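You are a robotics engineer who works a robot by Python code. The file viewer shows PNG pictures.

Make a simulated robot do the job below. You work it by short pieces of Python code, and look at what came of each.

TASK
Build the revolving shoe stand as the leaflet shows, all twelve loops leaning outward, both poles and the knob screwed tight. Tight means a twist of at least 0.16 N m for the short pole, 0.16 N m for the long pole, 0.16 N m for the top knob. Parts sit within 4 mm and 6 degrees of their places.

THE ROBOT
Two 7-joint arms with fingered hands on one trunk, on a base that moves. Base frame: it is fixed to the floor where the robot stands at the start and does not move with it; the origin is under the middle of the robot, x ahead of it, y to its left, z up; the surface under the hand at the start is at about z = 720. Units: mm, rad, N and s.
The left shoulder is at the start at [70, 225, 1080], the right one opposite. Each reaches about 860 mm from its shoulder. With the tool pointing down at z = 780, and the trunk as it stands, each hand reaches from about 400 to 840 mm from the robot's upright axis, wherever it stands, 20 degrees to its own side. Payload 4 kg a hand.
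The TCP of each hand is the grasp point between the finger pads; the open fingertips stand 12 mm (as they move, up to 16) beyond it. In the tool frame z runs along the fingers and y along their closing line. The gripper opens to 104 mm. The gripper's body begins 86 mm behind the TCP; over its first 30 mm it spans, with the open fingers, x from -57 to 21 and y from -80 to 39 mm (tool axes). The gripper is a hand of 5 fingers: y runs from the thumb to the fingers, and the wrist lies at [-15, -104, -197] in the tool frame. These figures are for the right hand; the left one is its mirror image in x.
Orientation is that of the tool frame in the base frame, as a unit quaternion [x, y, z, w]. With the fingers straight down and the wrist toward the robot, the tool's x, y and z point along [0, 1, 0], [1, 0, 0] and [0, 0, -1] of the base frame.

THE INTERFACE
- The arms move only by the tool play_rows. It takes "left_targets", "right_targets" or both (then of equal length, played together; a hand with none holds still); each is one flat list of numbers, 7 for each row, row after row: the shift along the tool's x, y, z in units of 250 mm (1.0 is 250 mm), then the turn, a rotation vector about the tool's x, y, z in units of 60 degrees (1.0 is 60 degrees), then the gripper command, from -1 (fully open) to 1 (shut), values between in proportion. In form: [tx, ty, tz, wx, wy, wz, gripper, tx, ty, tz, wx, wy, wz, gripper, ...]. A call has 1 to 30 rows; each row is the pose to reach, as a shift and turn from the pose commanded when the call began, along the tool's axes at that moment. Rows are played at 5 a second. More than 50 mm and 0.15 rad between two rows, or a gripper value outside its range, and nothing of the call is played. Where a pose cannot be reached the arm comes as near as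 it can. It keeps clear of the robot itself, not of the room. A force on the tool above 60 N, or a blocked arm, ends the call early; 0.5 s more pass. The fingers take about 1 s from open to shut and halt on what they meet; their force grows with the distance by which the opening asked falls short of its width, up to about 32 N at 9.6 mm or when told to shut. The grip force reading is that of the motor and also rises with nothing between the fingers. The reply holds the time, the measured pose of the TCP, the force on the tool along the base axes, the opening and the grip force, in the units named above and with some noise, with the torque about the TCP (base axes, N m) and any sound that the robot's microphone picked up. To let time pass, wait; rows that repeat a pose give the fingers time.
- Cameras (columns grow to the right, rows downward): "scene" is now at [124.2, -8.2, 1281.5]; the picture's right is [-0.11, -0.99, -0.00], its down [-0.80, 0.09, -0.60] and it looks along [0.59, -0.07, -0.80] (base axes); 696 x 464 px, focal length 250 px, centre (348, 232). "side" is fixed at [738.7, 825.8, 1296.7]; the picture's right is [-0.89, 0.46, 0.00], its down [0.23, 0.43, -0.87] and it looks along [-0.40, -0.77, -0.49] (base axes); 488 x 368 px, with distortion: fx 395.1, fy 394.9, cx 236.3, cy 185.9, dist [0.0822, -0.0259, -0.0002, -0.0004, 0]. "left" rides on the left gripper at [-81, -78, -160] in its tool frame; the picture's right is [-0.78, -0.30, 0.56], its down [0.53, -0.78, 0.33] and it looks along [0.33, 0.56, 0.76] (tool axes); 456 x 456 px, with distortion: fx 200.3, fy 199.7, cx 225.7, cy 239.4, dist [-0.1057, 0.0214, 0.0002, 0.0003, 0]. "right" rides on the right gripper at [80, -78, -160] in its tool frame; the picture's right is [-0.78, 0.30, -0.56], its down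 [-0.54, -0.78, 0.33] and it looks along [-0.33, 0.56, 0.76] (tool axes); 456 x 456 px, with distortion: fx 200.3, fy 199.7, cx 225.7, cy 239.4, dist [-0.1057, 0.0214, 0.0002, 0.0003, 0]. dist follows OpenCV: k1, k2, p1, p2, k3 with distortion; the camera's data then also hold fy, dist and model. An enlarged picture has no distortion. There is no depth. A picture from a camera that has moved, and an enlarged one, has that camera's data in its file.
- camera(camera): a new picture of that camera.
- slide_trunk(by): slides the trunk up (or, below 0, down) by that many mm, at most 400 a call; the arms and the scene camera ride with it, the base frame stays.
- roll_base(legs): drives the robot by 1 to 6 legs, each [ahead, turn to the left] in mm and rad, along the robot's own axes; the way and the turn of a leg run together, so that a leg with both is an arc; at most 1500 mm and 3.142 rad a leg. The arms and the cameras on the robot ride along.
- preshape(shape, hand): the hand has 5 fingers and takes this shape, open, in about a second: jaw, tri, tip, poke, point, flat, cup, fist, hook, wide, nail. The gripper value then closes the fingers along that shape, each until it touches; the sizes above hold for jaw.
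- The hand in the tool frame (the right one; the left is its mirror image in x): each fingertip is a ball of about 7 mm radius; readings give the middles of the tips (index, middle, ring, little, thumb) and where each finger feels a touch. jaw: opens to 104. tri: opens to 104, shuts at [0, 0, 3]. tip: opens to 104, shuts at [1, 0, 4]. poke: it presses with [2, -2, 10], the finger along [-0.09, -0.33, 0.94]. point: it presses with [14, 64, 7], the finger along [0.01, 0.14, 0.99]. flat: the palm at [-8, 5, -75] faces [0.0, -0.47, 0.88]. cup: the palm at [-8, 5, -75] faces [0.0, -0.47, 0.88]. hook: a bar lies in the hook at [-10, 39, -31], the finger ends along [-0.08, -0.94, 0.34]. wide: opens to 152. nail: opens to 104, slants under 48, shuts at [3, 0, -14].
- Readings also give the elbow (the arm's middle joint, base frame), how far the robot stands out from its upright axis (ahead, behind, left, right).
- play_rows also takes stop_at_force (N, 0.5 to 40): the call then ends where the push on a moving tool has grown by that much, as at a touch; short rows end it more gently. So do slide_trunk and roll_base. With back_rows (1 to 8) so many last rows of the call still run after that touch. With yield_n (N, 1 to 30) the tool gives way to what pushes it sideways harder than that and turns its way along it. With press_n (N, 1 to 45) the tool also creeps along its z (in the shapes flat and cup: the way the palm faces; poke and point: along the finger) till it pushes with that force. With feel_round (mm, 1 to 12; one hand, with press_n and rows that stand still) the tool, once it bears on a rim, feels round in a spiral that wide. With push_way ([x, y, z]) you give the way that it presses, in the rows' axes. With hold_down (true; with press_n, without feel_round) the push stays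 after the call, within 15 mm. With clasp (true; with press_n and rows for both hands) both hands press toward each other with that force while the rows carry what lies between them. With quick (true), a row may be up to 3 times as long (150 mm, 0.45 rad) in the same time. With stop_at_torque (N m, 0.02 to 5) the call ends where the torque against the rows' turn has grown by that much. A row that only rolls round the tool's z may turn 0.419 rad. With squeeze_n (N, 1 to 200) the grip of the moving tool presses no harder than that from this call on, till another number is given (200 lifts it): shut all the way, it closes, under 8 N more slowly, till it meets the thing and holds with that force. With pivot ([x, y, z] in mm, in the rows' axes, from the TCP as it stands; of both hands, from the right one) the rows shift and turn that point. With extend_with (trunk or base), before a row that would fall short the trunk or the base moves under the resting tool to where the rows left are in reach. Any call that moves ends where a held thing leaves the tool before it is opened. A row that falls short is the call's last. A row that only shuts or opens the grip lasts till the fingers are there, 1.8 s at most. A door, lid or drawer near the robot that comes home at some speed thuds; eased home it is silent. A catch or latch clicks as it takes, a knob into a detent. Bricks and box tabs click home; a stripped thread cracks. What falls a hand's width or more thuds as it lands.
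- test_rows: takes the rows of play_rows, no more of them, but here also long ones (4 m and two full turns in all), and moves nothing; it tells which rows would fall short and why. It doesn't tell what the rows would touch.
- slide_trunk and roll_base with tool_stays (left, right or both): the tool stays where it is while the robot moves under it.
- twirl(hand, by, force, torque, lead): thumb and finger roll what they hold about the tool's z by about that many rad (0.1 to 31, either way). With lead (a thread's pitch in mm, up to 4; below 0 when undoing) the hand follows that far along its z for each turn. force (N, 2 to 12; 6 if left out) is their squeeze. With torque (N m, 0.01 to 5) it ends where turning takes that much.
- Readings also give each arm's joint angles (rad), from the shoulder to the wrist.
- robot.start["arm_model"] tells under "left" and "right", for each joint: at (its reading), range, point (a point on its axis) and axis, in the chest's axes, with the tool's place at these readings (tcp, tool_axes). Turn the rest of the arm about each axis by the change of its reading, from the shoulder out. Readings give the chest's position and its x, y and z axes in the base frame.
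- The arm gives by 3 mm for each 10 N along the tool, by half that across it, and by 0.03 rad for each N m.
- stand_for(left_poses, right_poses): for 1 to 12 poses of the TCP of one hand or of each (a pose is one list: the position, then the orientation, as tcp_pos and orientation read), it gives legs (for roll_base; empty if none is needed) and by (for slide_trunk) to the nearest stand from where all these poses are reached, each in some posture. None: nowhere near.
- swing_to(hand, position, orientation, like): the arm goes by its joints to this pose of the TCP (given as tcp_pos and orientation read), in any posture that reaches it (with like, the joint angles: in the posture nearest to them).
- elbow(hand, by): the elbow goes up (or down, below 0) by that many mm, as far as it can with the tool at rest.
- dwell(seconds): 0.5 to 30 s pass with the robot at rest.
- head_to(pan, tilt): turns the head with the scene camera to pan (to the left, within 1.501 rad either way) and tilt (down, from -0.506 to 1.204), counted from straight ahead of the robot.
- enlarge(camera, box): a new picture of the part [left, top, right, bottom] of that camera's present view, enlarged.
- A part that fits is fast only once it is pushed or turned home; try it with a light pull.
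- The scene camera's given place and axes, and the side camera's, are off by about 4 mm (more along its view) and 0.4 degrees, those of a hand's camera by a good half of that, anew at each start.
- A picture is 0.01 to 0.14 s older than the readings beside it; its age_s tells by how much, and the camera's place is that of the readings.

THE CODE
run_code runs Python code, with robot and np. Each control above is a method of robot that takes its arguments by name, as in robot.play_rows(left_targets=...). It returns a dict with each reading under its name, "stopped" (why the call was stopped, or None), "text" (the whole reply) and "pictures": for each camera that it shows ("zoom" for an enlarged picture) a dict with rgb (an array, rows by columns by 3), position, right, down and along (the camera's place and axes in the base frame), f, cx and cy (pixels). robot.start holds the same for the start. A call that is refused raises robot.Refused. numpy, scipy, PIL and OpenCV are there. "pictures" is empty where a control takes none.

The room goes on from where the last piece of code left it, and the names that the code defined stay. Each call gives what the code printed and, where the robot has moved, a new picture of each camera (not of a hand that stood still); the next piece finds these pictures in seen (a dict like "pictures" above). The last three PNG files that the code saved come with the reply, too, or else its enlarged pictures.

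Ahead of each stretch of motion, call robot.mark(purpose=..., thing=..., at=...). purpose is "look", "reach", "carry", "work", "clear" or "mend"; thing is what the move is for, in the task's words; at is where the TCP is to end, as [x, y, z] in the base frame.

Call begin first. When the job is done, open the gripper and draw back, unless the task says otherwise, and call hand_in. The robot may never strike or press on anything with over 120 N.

Request:
begin()

```text
The code runs in /workdir/runs/start0.
clock: 0.0
left_tcp_pos: [436.4, -60.9, 995.8]
left_orientation: [0.707, 0.707, 0.0, 0.0]
left_contact_force: [-0.4, -0.5, 0.8]
left_wrist_torque: [-0.02, 0.03, -0.02]
left_width: 103.4
left_finger_force: 0.1
left_shape: jaw
left_fingertips: [[-5.9, 58.3, 2.5], [10.7, 59.2, 4.3], [28.2, 59.6, -0.8], [42.8, 57.2, -18.4], [-0.4, -58.8, 2.1]]
left_joint angles: [1.745, 0.145, -1.361, 1.943, 1.171, -1.85, 1.693]
left_elbow: [393.8, 253.2, 1141.2]
right_tcp_pos: [340.2, -377.4, 1055.1]
right_orientation: [0.707, 0.707, 0.0, 0.0]
right_contact_force: [0.8, 0.5, 0.9]
right_wrist_torque: [0.02, 0.0, 0.01]
right_width: 103.5
right_finger_force: 0.1
right_shape: jaw
right_fingertips: [[5.8, 57.7, 2.2], [-10.5, 58.9, 4.0], [-27.9, 58.7, -0.1], [-43.2, 57.4, -19.2], [0.3, -59.4, 2.3]]
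right_joint angles: [1.183, 1.874, -0.545, 2.321, 1.772, -1.405, 0.574]
right_elbow: [-3.7, -540.8, 1129.8]
trunk travel left (down, up): [-575.0, 365.0]
robot x, y, heading: [0.4, -1.0, -0.0]
stands out: [513.0, 270.0, 318.0, 619.0]
chest position: [1.5, -0.2, 1079.6]
chest axes: [[1.0, 0.0, -0.0001], [0.0, 1.0, 0.0002], [0.0001, -0.0002, 1.0]]
head pan, tilt: [-0.112, 0.934]
at 0 s; pictures: scene, right, left, side
```

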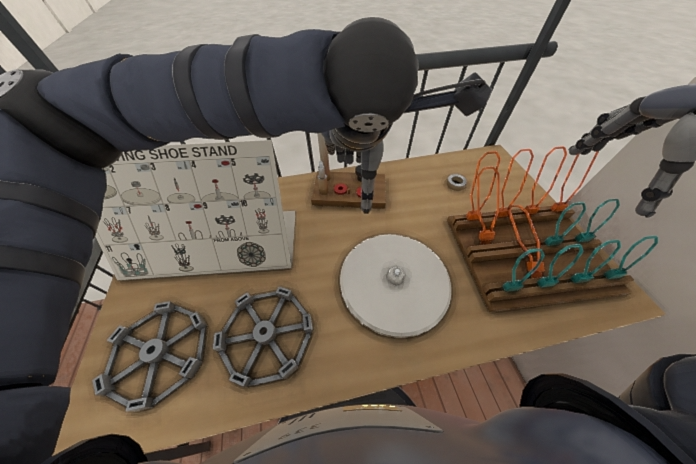

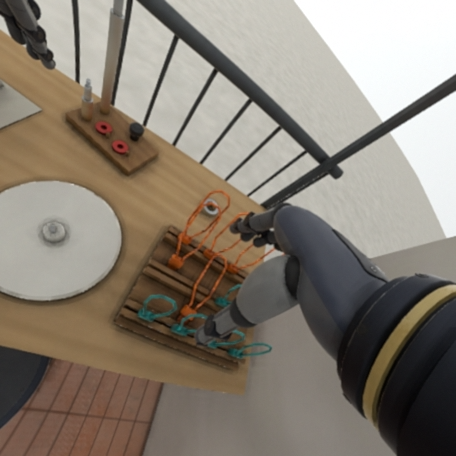

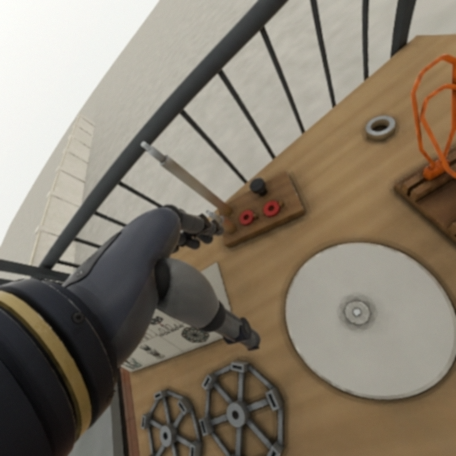

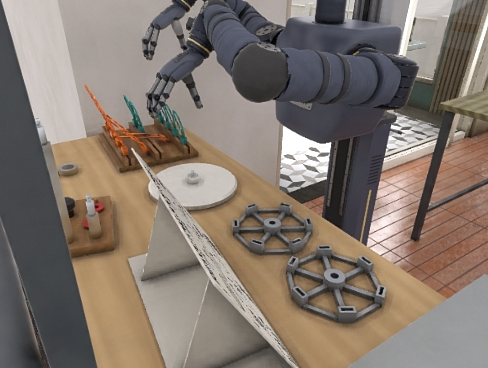

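```python
from PIL import Image
import os
print(os.getcwd())
def save(p,name):
    Image.fromarray(np.asarray(p['rgb']).astype('uint8')).save(name)
r=robot.enlarge(camera='scene',box=[90,130,300,290])
z=r['pictures']['zoom']; print({k:(v if k!='rgb' else v.shape) for k,v in z.items()})
save(z,'leaf.png')
print(robot.start.keys())
print(robot.start['arm_model'])
```

```text
/workdir/runs/start0
{'position': array([ 124.2,   -8.2, 1281.5]), 'right': array([-1.111e-01, -9.938e-01, -2.000e-04]), 'down': array([-0.7985,  0.0894, -0.5953]), 'along': array([ 0.5916, -0.066 , -0.8035]), 'f': 723.4, 'cx': 791.7, 'cy': 295.8, 'age_s': 0.016, 'rgb': (464, 696, 3)}
dict_keys(['stopped', 'text', 'clock', 'left_tcp_pos', 'left_orientation', 'left_contact_force', 'left_wrist_torque', 'left_width', 'left_finger_force', 'left_shape', 'left_fingertips', 'left_joint angles', 'left_elbow', 'right_tcp_pos', 'right_orientation', 'right_contact_force', 'right_wrist_torque', 'right_width', 'right_finger_force', 'right_shape', 'right_fingertips', 'right_joint angles', 'right_elbow', 'trunk travel left (down, up)', 'robot x, y, heading', 'stands out', 'chest position', 'chest axes', 'head pan, tilt', 'pictures', 'arm_model'])
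{'left': {'at': [1.74498, 0.14434, -1.36188, 1.94342, 1.17077, -1.85075, 1.69279], 'range': [[-1.15192, 2.96706], [-0.40143, 2.56563], [-2.56563, 2.56563], [0.03491, 2.51327], [-2.86234, 2.86234], [-2.00713, 2.00713], [-3.00197, 3.00197]], 'point': [[69.9, 155.2, 0.0], [69.9, 225.2, 0.0], [166.3, 239.4, 17.0], [393.5, 253.3, 61.2], [386.7, 154.3, 81.0], [332.1, -46.8, 112.8], [365.2, -46.8, 68.8]], 'axis': [[0.0, -1.0, 0.0002], [-0.1734, 0.0002, 0.9849], [-0.9746, -0.1438, -0.1715], [0.199, -0.2054, -0.9582], [0.2592, 0.954, -0.1506], [-0.793, 0.1212, -0.597], [-0.6014, -0.0001, 0.7989]], 'slides': [False, False, False, False, False, False, False], 'tcp': [436.4, -61.8, -84.5], 'tool_axes': [[-0.0004, 1.0, -0.0002], [1.0, 0.0004, -0.0005], [-0.0005, -0.0002, -1.0]]}, 'right': {'at': [1.18298, 1.87466, -0.54402, 2.32076, 1.77203, -1.40516, 0.57491], 'range': [[-1.15192, 2.96706], [-0.40143, 2.56563], [-2.56563, 2.56563], [0.03491, 2.51327], [-2.86234, 2.86234], [-2.00713, 2.00713], [-3.00197, 3.00197]], 'point': [[69.9, -154.8, 0.1], [69.9, -224.8, 0.1], [42.4, -319.3, 11.3], [-6.0, -542.8, 49.6], [76.0, -505.6, 95.8], [236.2, -392.3, 173.0], [269.3, -392.4, 129.0]], 'axis': [[0.0, -1.0, 0.0002], [-0.378, -0.0002, -0.9258], [-0.2771, -0.9541, 0.1133], [-0.5603, 0.2562, 0.7877], [0.76, 0.5371, 0.3659], [0.4347, -0.8387, 0.3282], [0.6019, -0.0006, -0.7986]], 'slides': [False, False, False, False, False, False, False], 'tcp': [340.7, -377.5, -24.3], 'tool_axes': [[-0.0005, 1.0, -0.0011], [1.0, 0.0005, 0.0001], [0.0001, -0.0011, -1.0]]}}
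at 0 s; pictures: leaf.png
```

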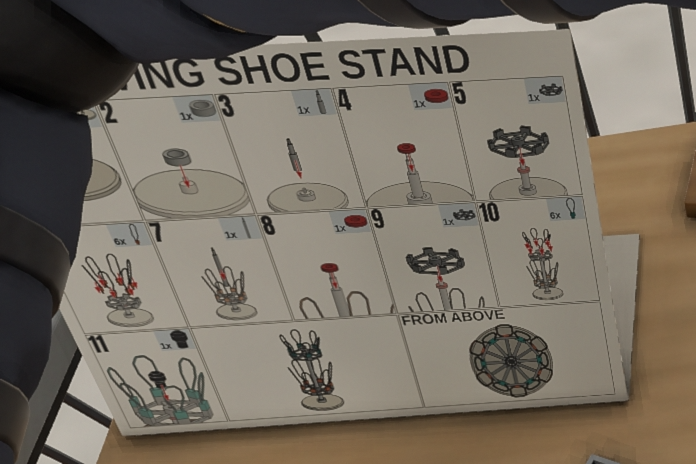

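```python
def zoom(cam,box,name=None):
    r=robot.enlarge(camera=cam,box=list(box)); z=r['pictures']['zoom']
    if name: save(z,name)
    return z
zoom('scene',[100,150,200,217],'a.png')
zoom('scene',[180,148,285,218],'b.png')
zoom('scene',[100,200,200,280],'c.png')
```

```text
at 0 s; pictures: a.png, b.png, c.png
```

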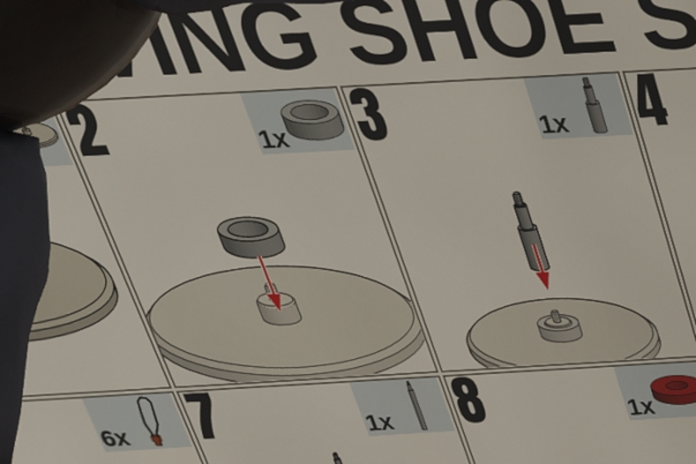

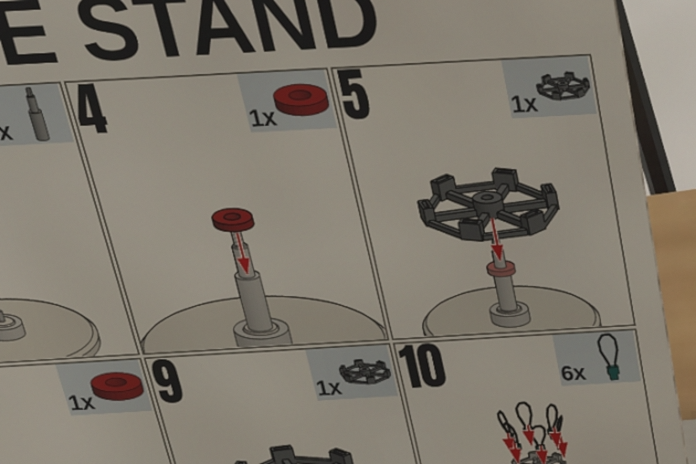

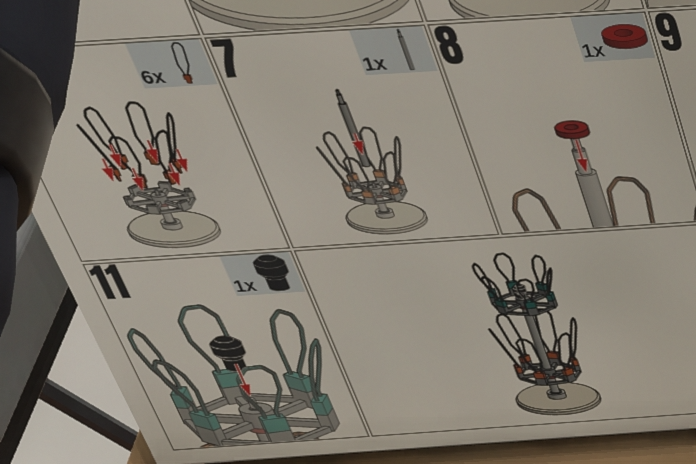

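```python
zoom('scene',[175,200,290,277],'a.png')
zoom('scene',[295,130,405,215],'b.png')
zoom('scene',[435,135,675,320],'c.png')
```

```text
at 0 s; pictures: a.png, b.png, c.png
```

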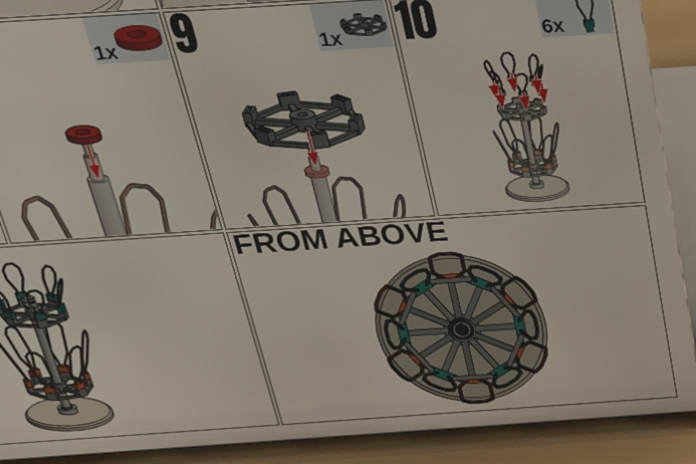

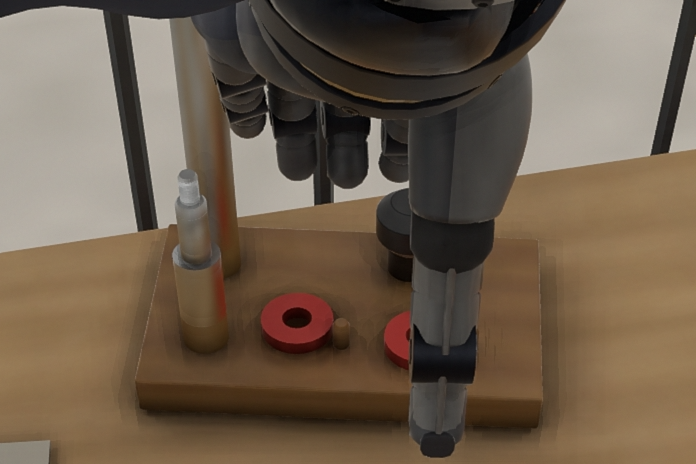

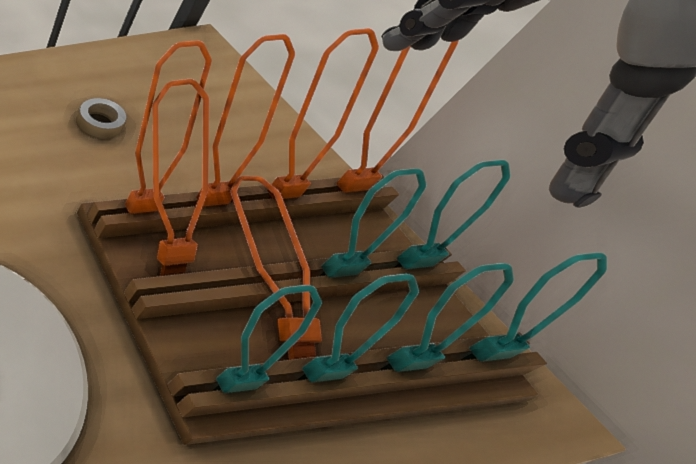

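```python
zoom('side',[70,70,210,180],'a.png')
zoom('right',[100,180,290,380],'b.png')
zoom('scene',[455,190,575,300],'c.png')
```

```text
at 0 s; pictures: a.png, b.png, c.png
```

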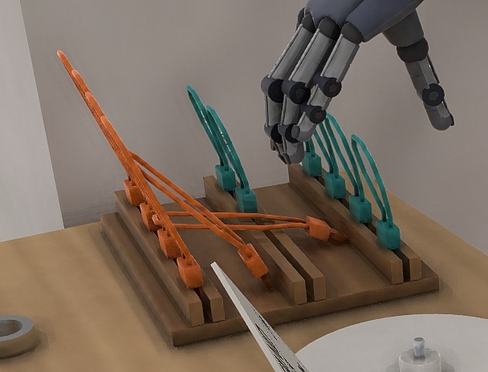

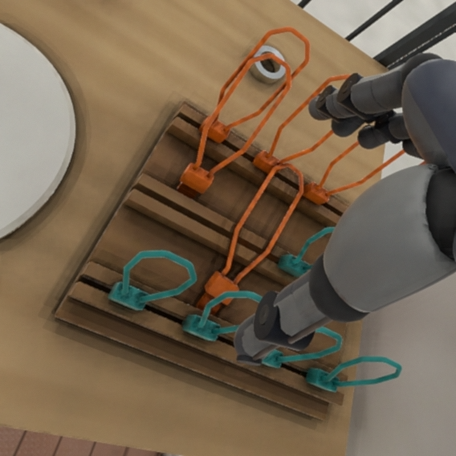

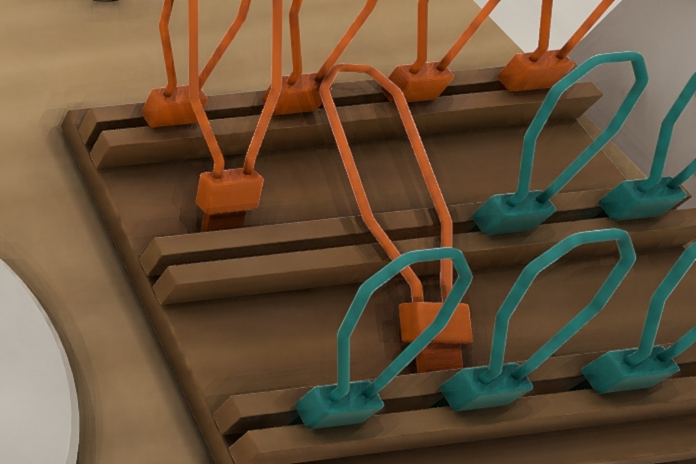

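```python
zoom('scene',[85,295,215,420],'a.png')
zoom('scene',[205,280,325,395],'b.png')
zoom('side',[220,190,400,330],'c.png')
```

```text
at 0 s; pictures: a.png, b.png, c.png
```

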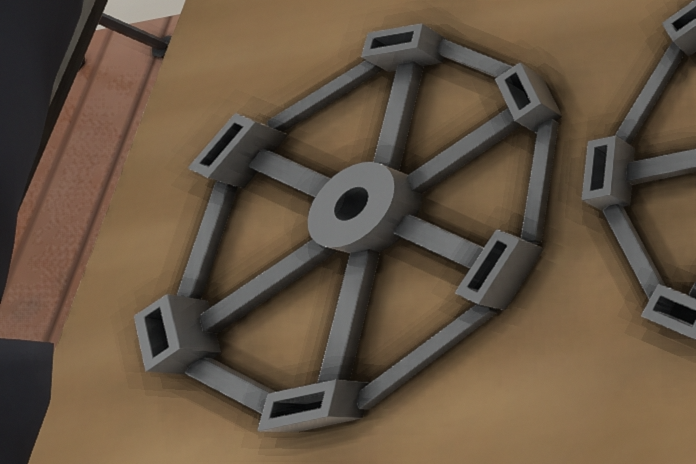

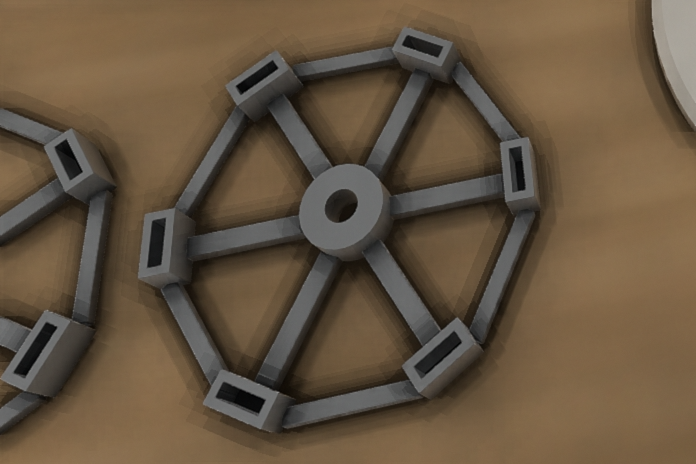

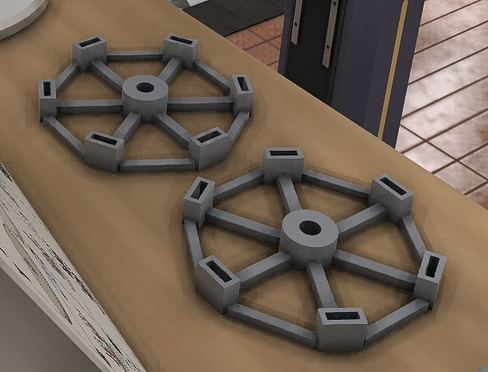

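```python
zoom('scene',[330,225,465,345],'a.png')
zoom('side',[20,110,130,265],'b.png')
zoom('right',[50,0,200,180],'c.png')
```

```text
at 0 s; pictures: a.png, b.png, c.png
```

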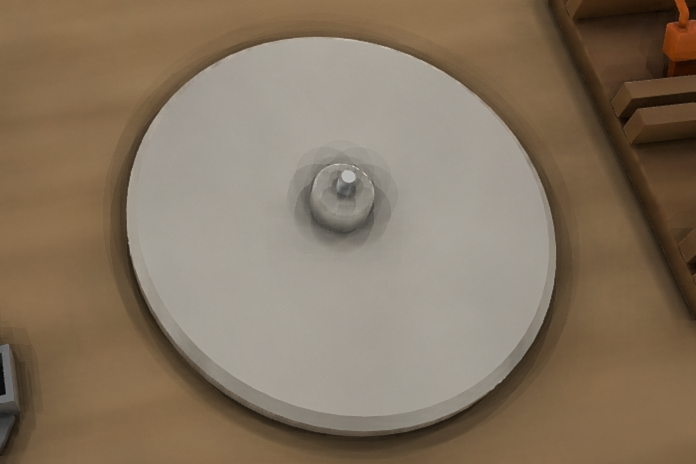

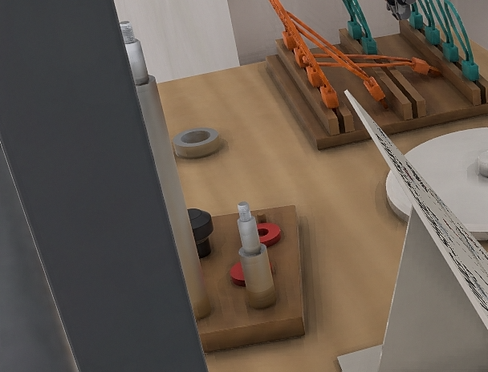

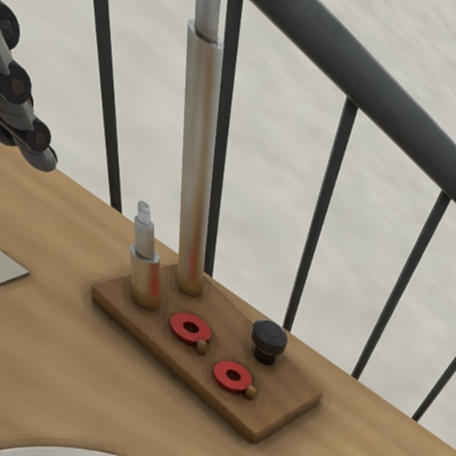

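```python
import cv2
from scipy.spatial.transform import Rotation as Rot
from scipy.optimize import least_squares
from PIL import ImageDraw
np.set_printoptions(precision=2,suppress=True,linewidth=160)
def camR(p):
    M=np.array([p['right'],p['down'],p['along']],float)
    U,S,V=np.linalg.svd(M); return U@V
def ray(p,u,v):
    fx=p['f']; fy=p.get('fy',fx)
    if p.get('dist') is not None:
        K=np.array([[fx,0,p['cx']],[0,fy,p['cy']],[0,0,1]])
        xy=cv2.undistortPoints(np.array([[[u,v]]],float),K,np.array(p['dist'],float))[0,0]
    else: xy=[(u-p['cx'])/fx,(v-p['cy'])/fy]
    d=camR(p).T@np.array([xy[0],xy[1],1.]); return np.array(p['position'],float),d/np.linalg.norm(d)
def onz(p,u,v,z):
    o,d=ray(p,u,v); return o+d*(z-o[2])/d[2]
def proj(p,P):
    P=np.atleast_2d(np.array(P,float)); c=(P-np.array(p['position']))@camR(p).T
    x=c[:,0]/c[:,2]; y=c[:,1]/c[:,2]
    if p.get('dist') is not None:
        k1,k2,p1,p2,k3=p['dist']; r2=x*x+y*y; s=1+k1*r2+k2*r2**2+k3*r2**3
        x,y=x*s+2*p1*x*y+p2*(r2+2*x*x),y*s+p1*(r2+2*y*y)+2*p2*x*y
    return np.stack([p['f']*x+p['cx'],p.get('fy',p['f'])*y+p['cy']],1)
def tri(obs):
    A=np.zeros((3,3)); b=np.zeros(3); rs=[]
    for p,u,v in obs:
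        o,d=ray(p,u,v); M=np.eye(3)-np.outer(d,d); A+=M; b+=M@o; rs.append((o,M))
    X=np.linalg.solve(A,b); return X,[round(float(np.linalg.norm(M@(X-o))),1) for o,M in rs]
S0=robot.start['pictures']
for k in S0: print(k,{a:b for a,b in S0[k].items() if a!='rgb'})
def zat(cam,P,half,name=None,pic=None):
    pic=pic or robot.camera(camera=cam)['pictures'][cam]
    u,v=proj(pic,P)[0]; H,W=pic['rgb'].shape[:2]
    hw=half*W/H
    l=min(max(u-hw,0),W-2*hw); t=min(max(v-half,0),H-2*half)
    return zoom(cam,[int(round(l)),int(round(t)),int(round(l+2*hw)),int(round(t+2*half))],name)
def montage(ps,name,cols=2):
    ims=[np.asarray(p['rgb'] if isinstance(p,dict) else p).astype('uint8') for p in ps]
    H=max(i.shape[0] for i in ims); W=max(i.shape[1] for i in ims)
    rows=(len(ims)+cols-1)//cols
    out=np.zeros((H*rows,W*cols,3),'uint8')
    for k,i in enumerate(ims): out[(k//cols)*H:(k//cols)*H+i.shape[0],(k%cols)*W:(k%cols)*W+i.shape[1]]=i
    Image.fromarray(out).save(name)
print(tri([(S0['scene'],397,271),(S0['left'],357,312),(S0['right'],52,227),(S0['side'],192,171)]))
B=onz(S0['scene'],396,273,760)
Z={}
for c,h in (('scene',30),('left',35),('right',35),('side',30)):
    Z[c]=zat(c,B,h)
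save(Z['scene'],'a.png'); save(Z['side'],'b.png'); montage([Z['left'],Z['right']],'c.png')
```

```text
scene {'position': array([ 124.2,   -8.2, 1281.5]), 'right': array([-0.11, -0.99, -0.  ]), 'down': array([-0.8 ,  0.09, -0.6 ]), 'along': array([ 0.59, -0.07, -0.8 ]), 'f': 249.5, 'cx': 348.0, 'cy': 232.0, 'age_s': 0.016}
right {'position': array([ 262.1, -296.2, 1213.8]), 'right': array([ 0.3 , -0.78,  0.56]), 'down': array([-0.78, -0.54, -0.33]), 'along': array([ 0.56, -0.33, -0.76]), 'f': 200.3, 'cx': 225.7, 'cy': 239.4, 'fy': 199.7, 'dist': array([-0.11,  0.02,  0.  ,  0.  ,  0.  ]), 'model': 'radial', 'age_s': 0.026}
left {'position': array([ 359.5, -141.7, 1155.4]), 'right': array([-0.3 , -0.78, -0.56]), 'down': array([-0.78,  0.53, -0.33]), 'along': array([ 0.56,  0.33, -0.76]), 'f': 200.3, 'cx': 225.7, 'cy': 239.4, 'fy': 199.7, 'dist': array([-0.11,  0.02,  0.  ,  0.  ,  0.  ]), 'model': 'radial', 'age_s': 0.023}
side {'position': array([ 738.7,  825.8, 1296.7]), 'right': array([-0.89,  0.46,  0.  ]), 'down': array([ 0.23,  0.43, -0.87]), 'along': array([-0.4 , -0.77, -0.49]), 'f': 395.1, 'cx': 236.3, 'cy': 185.9, 'fy': 394.9, 'dist': array([ 0.08, -0.03, -0.  , -0.  ,  0.  ]), 'model': 'radial', 'age_s': 0.075}
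(array([ 376.83, -144.91,  770.48]), [4.1, 3.8, 1.1, 2.1])
at 0 s; pictures: a.png, b.png, c.png
```

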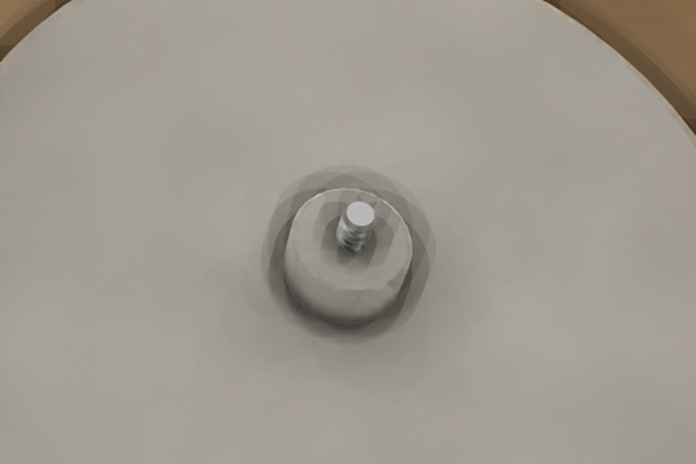

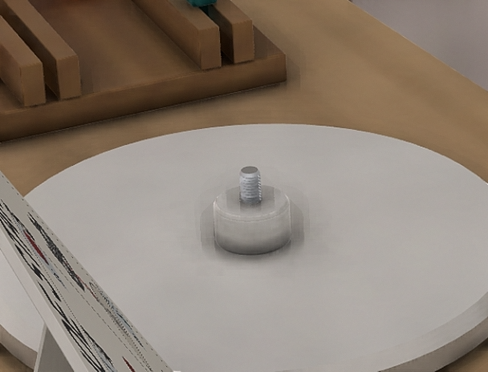

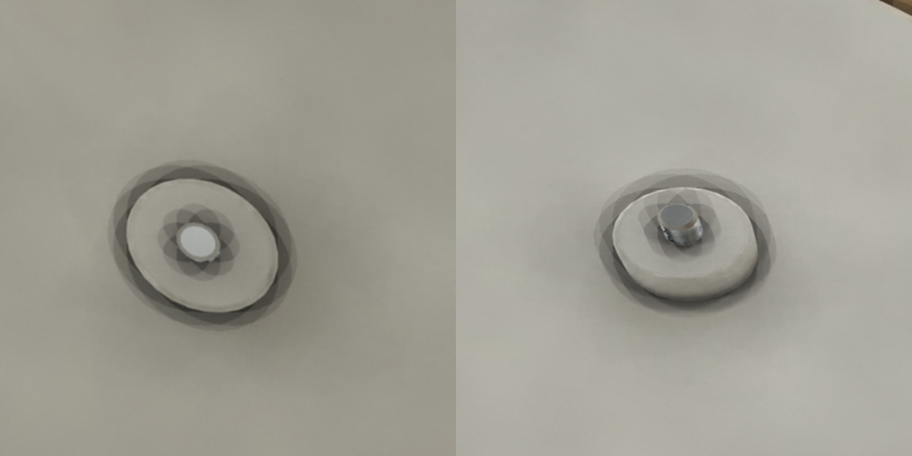

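```python
OBS=[]
def meta(p): return {k:v for k,v in p.items() if k!='rgb'}
def ob(name,cam,p,u,v): OBS.append((name,cam,meta(p),u,v))
def T(name): return tri([(p,u,v) for n,c,p,u,v in OBS if n==name])
ob('stud','scene',Z['scene'],360,214);ob('stud','side',Z['side'],249,171);ob('stud','left',Z['left'],197,242);ob('stud','right',Z['right'],221,217)
print(T('stud'))
print(Z['left'].keys(), Z['left']['f'],Z['left']['along'])
P=tri([(S0['scene'],341,189),(S0['left'],247,217),(S0['right'],103,128)]);print(P)
P=P[0]
Z2={}
for c,h in (('scene',34),('left',50),('right',55),('side',45)):
    Z2[c]=zat(c,P+[10,-10,20],h)
save(Z2['scene'],'a.png'); save(Z2['side'],'b.png'); montage([Z2['left'],Z2['right']],'c.png')
```

```text
(array([ 376.23, -145.5 ,  771.42]), [4.7, 1.8, 4.5, 0.8])
dict_keys(['position', 'right', 'down', 'along', 'f', 'cx', 'cy', 'age_s', 'rgb']) 1076.6 [ 0.56  0.33 -0.76]
(array([670.37, -47.33, 756.83]), [1.7, 2.5, 2.1])
at 0 s; pictures: a.png, b.png, c.png
```

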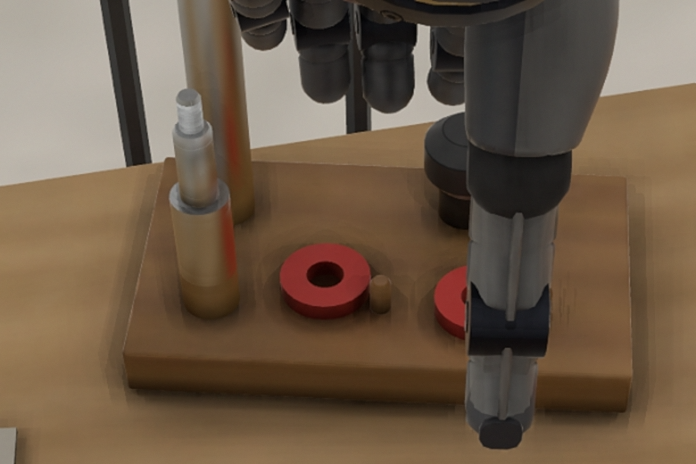

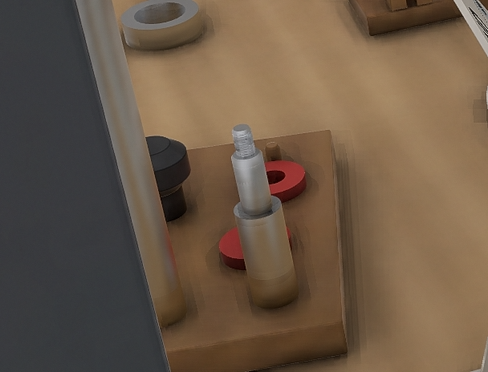

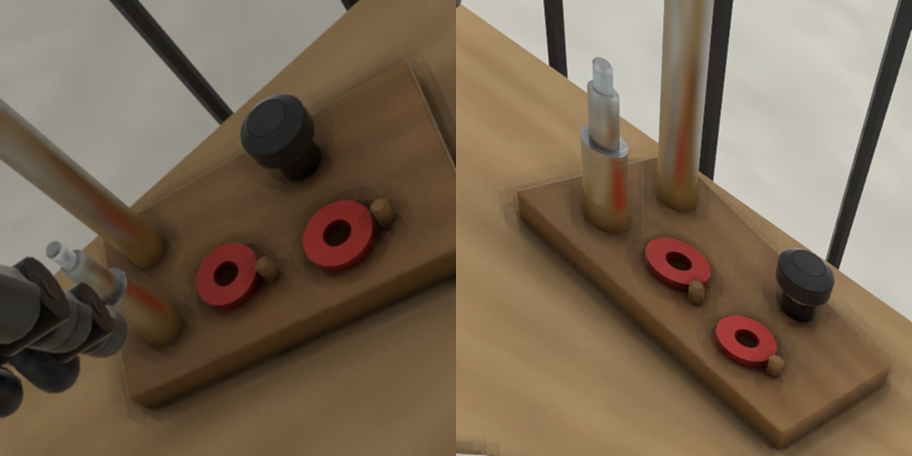

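```python
ob('sp_top','scene',Z2['scene'],188,96);ob('sp_top','side',Z2['side'],241,128);ob('sp_top','left',Z2['left'],53,250);ob('sp_top','right',Z2['right'],601-456,62)
ob('w1','scene',Z2['scene'],325,274);ob('w1','left',Z2['left'],226,273);ob('w1','right',Z2['right'],678-456,261)
ob('w2','side',Z2['side'],274,176);ob('w2','left',Z2['left'],337,232);ob('w2','right',Z2['right'],746-456,338)
ob('knob','left',Z2['left'],272,120);ob('knob','right',Z2['right'],805-456,265)
for n in('sp_top','w1','w2','knob'):print(n,T(n))
P=tri([(S0['scene'],456,180),(S0['left'],380,126),(S0['right'],211,207),(S0['side'],68,167)]);print(P)
Z3={}
for c,h in (('scene',25),('left',35),('right',35),('side',30)):
    Z3[c]=zat(c,P[0],h)
montage([Z3['scene'],Z3['side'],Z3['left'],Z3['right']],'a.png')
P=tri([(S0['scene'],264,331),(S0['left'],236,413),(S0['side'],272,222)]);print(P)
Z4={}
for c,h in (('scene',55),('left',60),('side',35)):
    Z4[c]=zat(c,P[0],h)
montage([Z4['scene'],Z4['side'],Z4['left']],'b.png')
P=tri([(S0['left'],143,144),(S0['side'],37,119)]);print(P)
Z5={}
for c,h in (('left',35),('side',30),('right',35)):
    Z5[c]=zat(c,P[0]-[0,0,15],h)
montage([Z5['side'],Z5['left'],Z5['right']],'c.png',3)
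```

```text
sp_top (array([677.97,   7.18, 851.64]), [4.4, 1.5, 4.0, 0.7])
w1 (array([672.52, -46.42, 757.52]), [2.2, 3.6, 2.6])
w2 (array([ 657.04, -108.61,  748.55]), [0.7, 1.7, 2.0])
knob (array([ 721.23, -111.86,  783.6 ]), [0.9, 0.9])
(array([ 687.34, -416.25,  734.28]), [6.6, 3.8, 1.4, 2.4])
(array([287.29, 151.9 , 741.83]), [2.3, 2.4, 0.8])
(array([ 736.34,   -0.34, 1030.28]), [0.4, 0.4])
at 0 s; pictures: a.png, b.png, c.png
```

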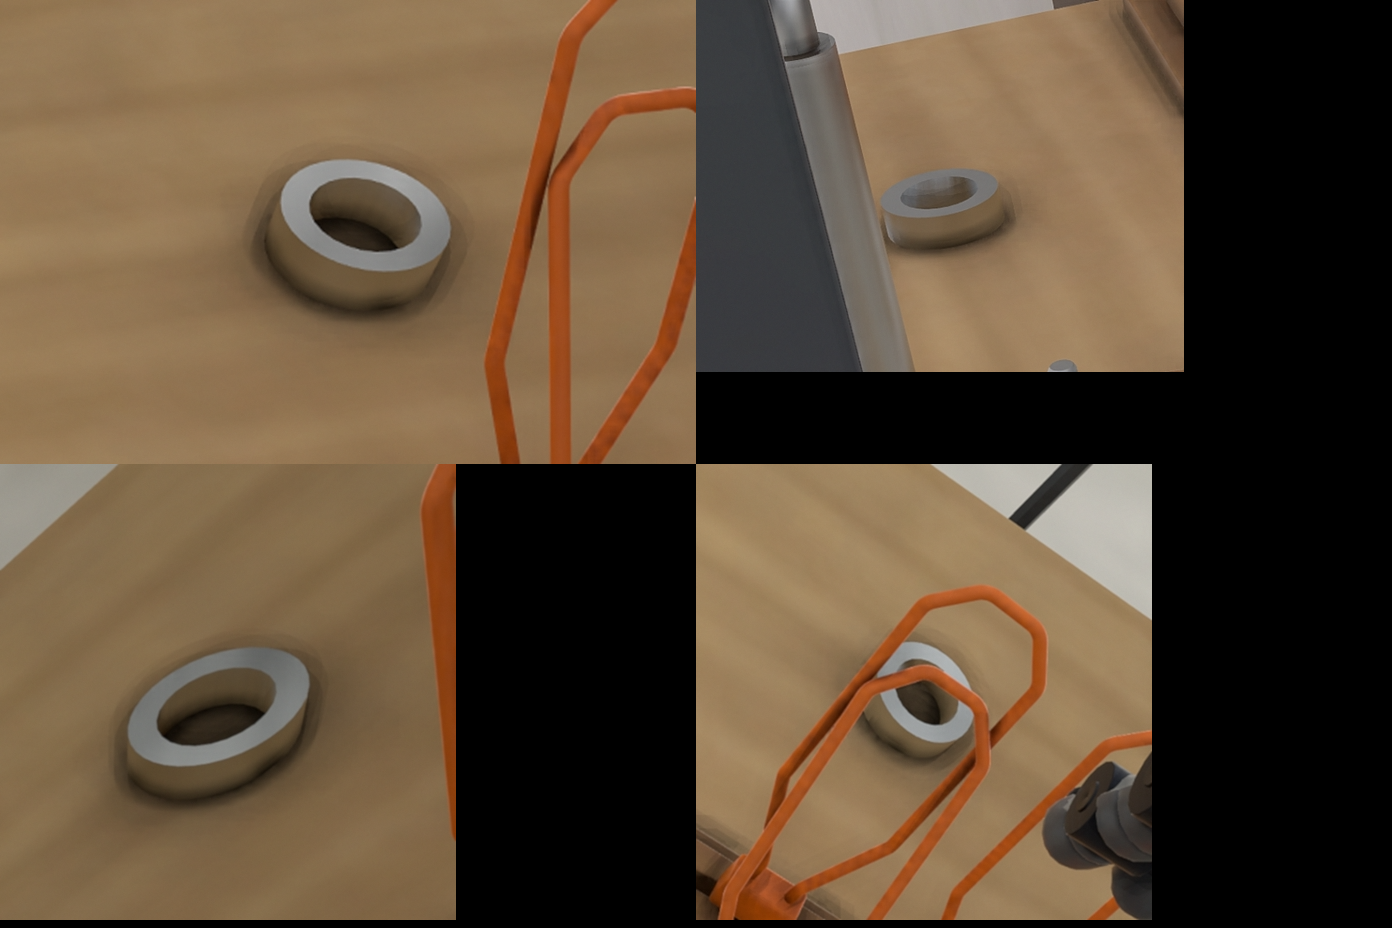

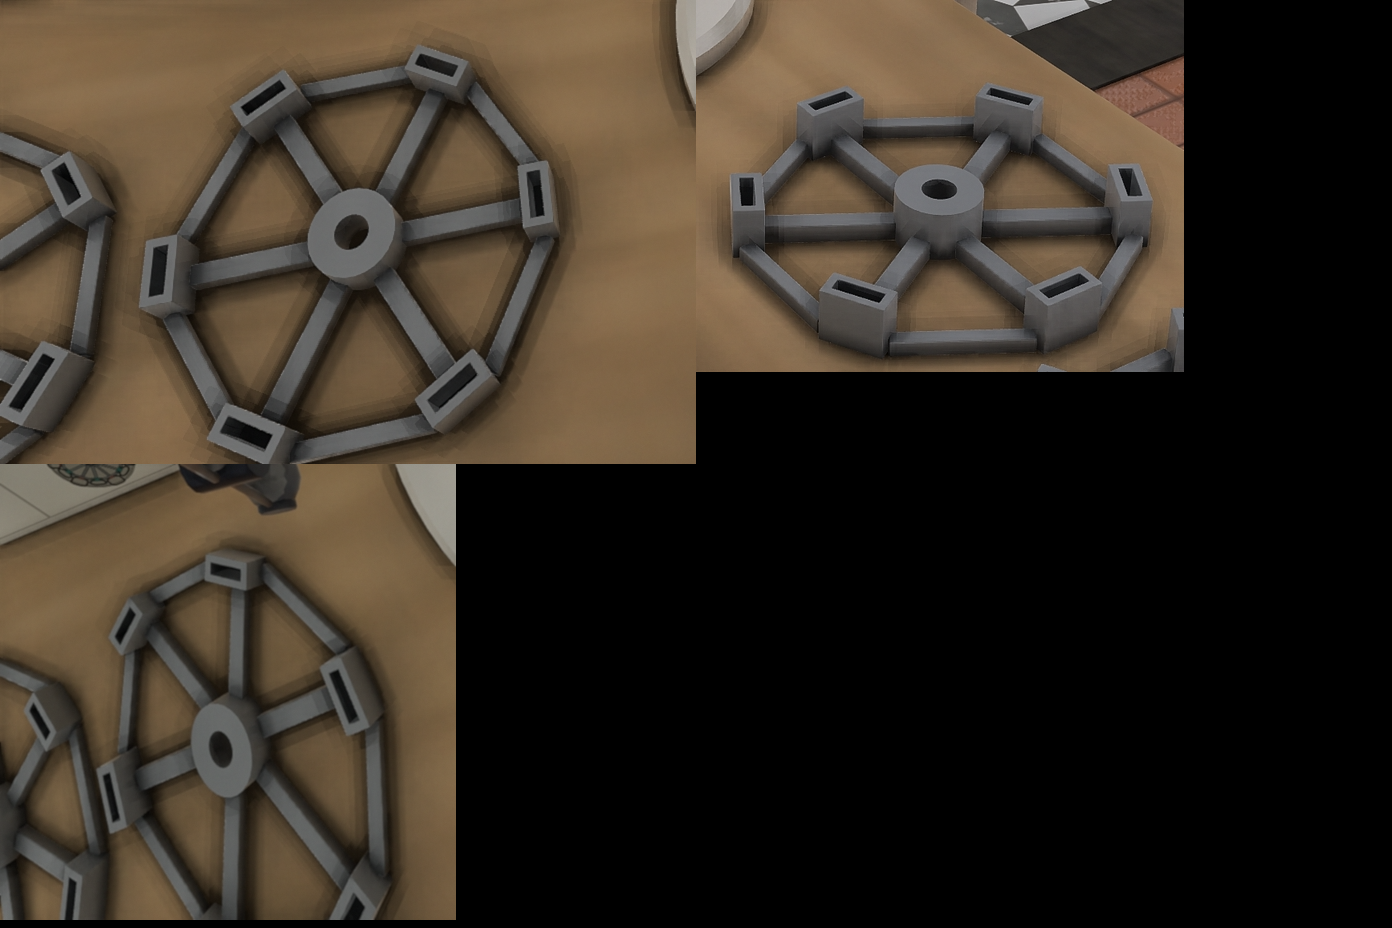

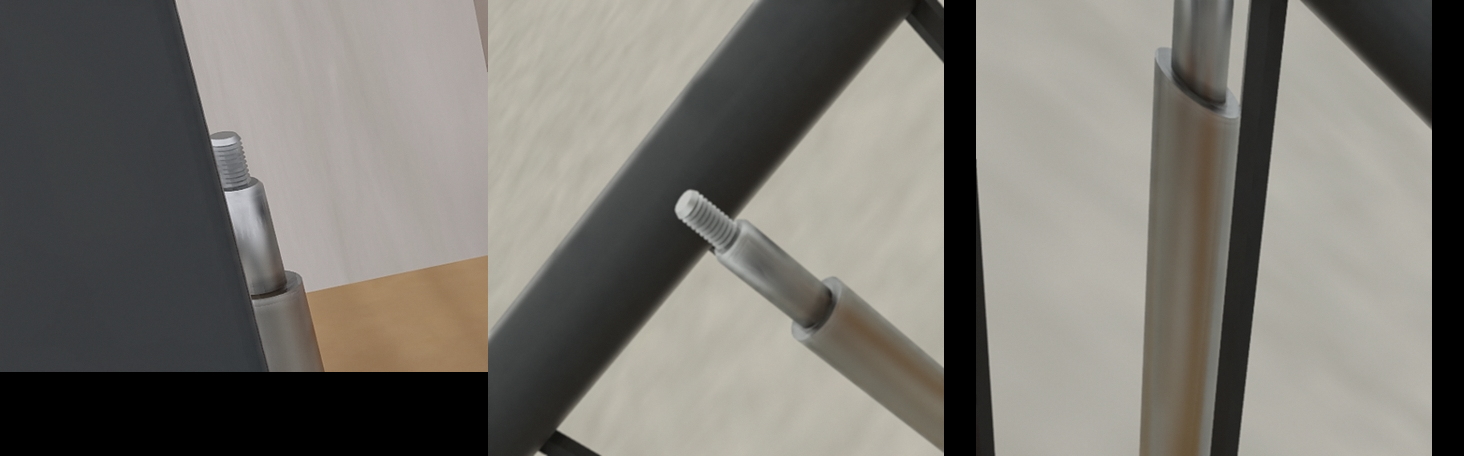

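```python
ob('ring','scene',Z3['scene'],365,214.5);ob('ring','side',Z3['side'],939-696,192.5);ob('ring','left',Z3['left'],217,706-464);ob('ring','right',Z3['right'],926-696,692-464)
ob('hubA','scene',Z4['scene'],351,232);ob('hubA','side',Z4['side'],939-696,189);ob('hubA','left',Z4['left'],220,749-464)
# sockets of wheel A
sA_scene=[(437,66),(537,194),(454,391),(245,433),(157,270),(263,97)]
sA_left=[(226,571-464),(344,695-464),None,None,(111,799-464),(127,626-464)]
sA_side=[(746-696,192),(829-696,100),(1009-696,97),(1129-696,182),(1066-696,286),(858-696,292)]
# scene order: far-right, right, near-right, near-left, left, far-left
sA_left=[(226,571-464),(344,695-464),None,None,(111,799-464),(127,626-464)]
for i in range(6):
    ob('sA%d'%i,'scene',Z4['scene'],*sA_scene[i]); ob('sA%d'%i,'side',Z4['side'],*sA_side[i])
    if sA_left[i]: ob('sA%d'%i,'left',Z4['left'],*sA_left[i])
ob('lp_top','side',Z5['side'],224,136);ob('lp_top','left',Z5['left'],686-488,203)
ob('lp_sh','side',Z5['side'],268,283);ob('lp_sh','left',Z5['left'],814-488,307);ob('lp_sh','right',Z5['right'],1198-976,84)
for n in ['ring','hubA']+['sA%d'%i for i in range(6)]+['lp_top','lp_sh']:print(n,T(n))
Z6={}
Z6['scene']=zoom('scene',[445,195,565,275]);Z6['scene2']=zoom('scene',[480,230,640,320])
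Z6['side']=zoom('side',[95,110,205,180]); Z6['right']=zoom('right',[105,220,235,350]); Z6['left']=zoom('left',[356,110,456,250])
montage([Z6['scene'],Z6['scene2']],'a.png',1); save(Z6['side'],'b.png'); montage([Z6['right'],Z6['left']],'c.png')
```

```text
ring (array([ 687.62, -417.46,  734.82]), [7.4, 2.9, 3.6, 1.2])
hubA (array([286.6 , 153.78, 742.3 ]), [2.5, 2.2, 3.6])
sA0 (array([368.62, 115.22, 743.01]), [2.7, 1.9, 3.5])
sA1 (array([294.59,  62.96, 743.17]), [3.2, 2.2, 3.9])
sA2 (array([211.62,  98.83, 738.85]), [0.6, 0.6])
sA3 (array([205.09, 190.31, 740.76]), [0.8, 0.8])
sA4 (array([278.14, 244.03, 743.79]), [1.9, 2.2, 3.4])
sA5 (array([360.51, 205.25, 743.08]), [1.8, 1.9, 3.2])
lp_top (array([ 736.34,   -0.64, 1030.86]), [0.3, 0.3])
lp_sh (array([735.53,  -2.93, 981.31]), [1.2, 2.3, 2.8])
at 0 s; pictures: a.png, b.png, c.png
```

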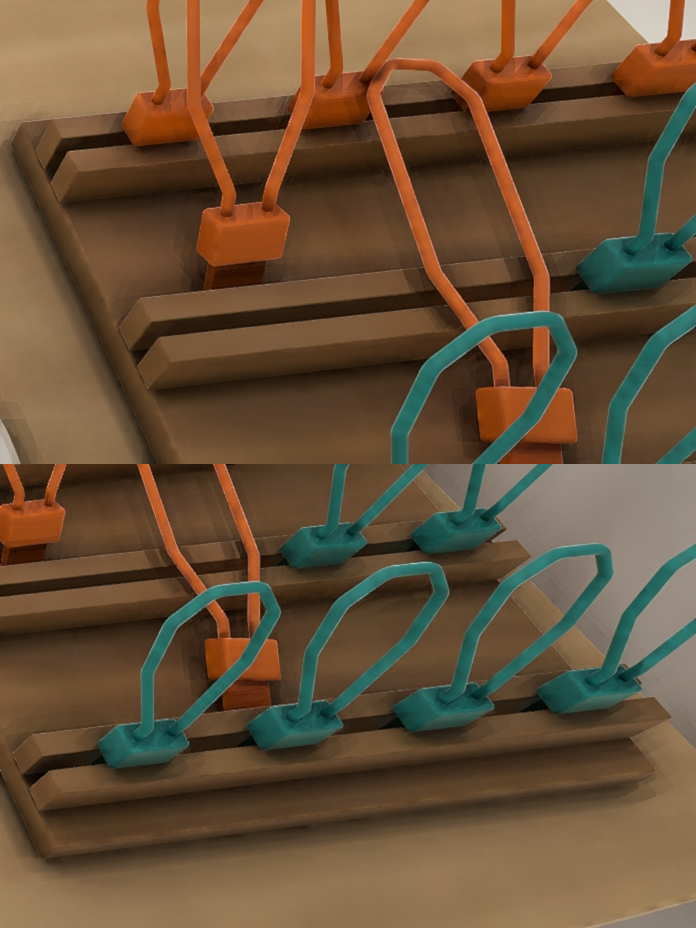

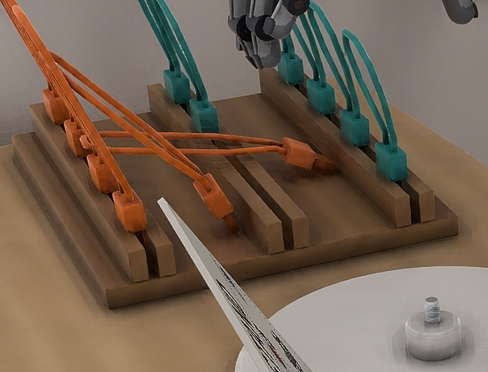

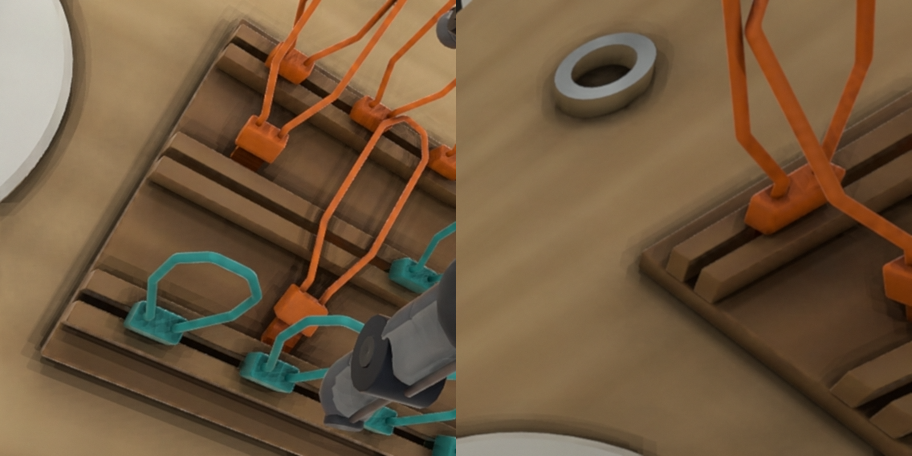

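```python
ob('rkFL','scene',Z6['scene'],20,123);ob('rkFL','side',Z6['side'],107,290);ob('rkFL','right',Z6['right'],243,19);ob('rkFL','left',Z6['left'],185,254)
ob('rkNL','side',Z6['side'],457,217);ob('rkNL','right',Z6['right'],42,352)
print(T('rkFL'),T('rkNL'))
CAL={c:np.zeros(6) for c in('scene','side','left','right')}
def corr(c,p,cal=None):
    k=(cal or CAL)[c]; R=camR(p); q=dict(p)
    q['position']=np.array(p['position'])+R.T@k[:3]
    R2=Rot.from_rotvec(k[3:]).as_matrix().T@R
    q['right'],q['down'],q['along']=R2; return q
FIX={}
def BA(verbose=True):
    names=sorted({o[0] for o in OBS}); names=[n for n in names if sum(o[0]==n for o in OBS)>1 and n not in FIX]
    cams=list(CAL); X0=np.concatenate([CAL[c] for c in cams]+[T(n)[0] for n in names])
    def res(x,full=False):
        cal={c:x[6*i:6*i+6] for i,c in enumerate(cams)}; pts={n:x[24+3*i:27+3*i] for i,n in enumerate(names)}; pts.update(FIX)
        r=[];info=[]
        for n,c,p,u,v in OBS:
            if n not in pts: continue
            q=corr(c,p,cal); e=(proj(q,pts[n])[0]-[u,v])*np.linalg.norm(pts[n]-q['position'])/q['f']
            r+=list(e/0.5); info.append((n,c,e))
        for c in cams:
            s=1 if c in('scene','side') else .55
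            r+=list(cal[c][:3]/(np.array([2.5,2.5,4])*s))+list(cal[c][3:]/(np.radians(.27)*s))
        return (np.array(r),info,cal,pts) if full else np.array(r)
    s=least_squares(res,X0,loss='soft_l1',f_scale=2,x_scale=np.concatenate([np.tile([1,1,1,.002,.002,.002],4),np.ones(3*len(names))]))
    r,info,cal,pts=res(s.x,True); CAL.update(cal)
    if verbose:
        for c in cams: print(c,cal[c][:3],np.degrees(cal[c][3:]))
        for n in pts: print(n,pts[n],[(c[:2],round(float(np.linalg.norm(e)),1)) for m,c,e in info if m==n])
    return pts
PT=BA()
```

```text
(array([ 547.54, -338.99,  732.92]), [6.3, 2.6, 0.6, 4.3]) (array([ 279.1 , -340.81,  729.7 ]), [0.7, 0.7])
scene [-1.05  0.07  4.71] [-0.22 -0.22  0.14]
side [ 2.09 -0.99 -2.3 ] [ 0.16 -0.02 -0.14]
left [ 2.   -2.42 -1.03] [ 0.02 -0.03 -0.02]
right [-1.79 -0.53 -2.64] [-0.08  0.11  0.02]
hubA [285.76 153.17 744.43] [('sc', 0.3), ('si', 0.0), ('le', 0.3)]
knob [ 709.03 -115.69  796.23] [('le', 0.3), ('ri', 0.2)]
lp_sh [734.    -5.03 982.87] [('si', 0.6), ('le', 1.1), ('ri', 0.2)]
lp_top [ 735.65   -4.33 1032.18] [('si', 0.7), ('le', 0.6)]
ring [ 685.94 -415.89  736.08] [('sc', 0.2), ('si', 0.2), ('le', 0.3), ('ri', 0.7)]
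rkFL [ 545.92 -337.02  735.08] [('sc', 0.3), ('si', 0.3), ('ri', 0.8), ('le', 0.4)]
rkNL [ 277.9  -338.92  735.47] [('si', 0.1), ('ri', 0.1)]
sA0 [367.56 114.68 744.84] [('sc', 0.5), ('si', 0.2), ('le', 0.3)]
sA1 [293.91  62.67 745.47] [('sc', 0.7), ('si', 0.1), ('le', 0.5)]
sA2 [210.87 100.58 744.6 ] [('sc', 0.4), ('si', 0.5)]
sA3 [204.28 191.13 745.91] [('sc', 0.1), ('si', 0.2)]
sA4 [277.08 243.07 745.86] [('sc', 1.0), ('si', 0.5), ('le', 0.5)]
sA5 [359.27 204.47 744.77] [('sc', 0.9), ('si', 0.0), ('le', 0.8)]
sp_top [676.38   7.23 852.59] [('sc', 0.3), ('si', 0.5), ('le', 0.9), ('ri', 0.5)]
stud [ 375.21 -144.74  773.97] [('sc', 0.1), ('si', 0.2), ('le', 0.3), ('ri', 0.3)]
w1 [677.6  -44.12 750.58] [('sc', 0.2), ('le', 0.3), ('ri', 0.1)]
w2 [ 655.34 -109.9   751.3 ] [('si', 0.8), ('le', 0.7), ('ri', 0.2)]
at 0 s; pictures: none, as the robot has not moved
```

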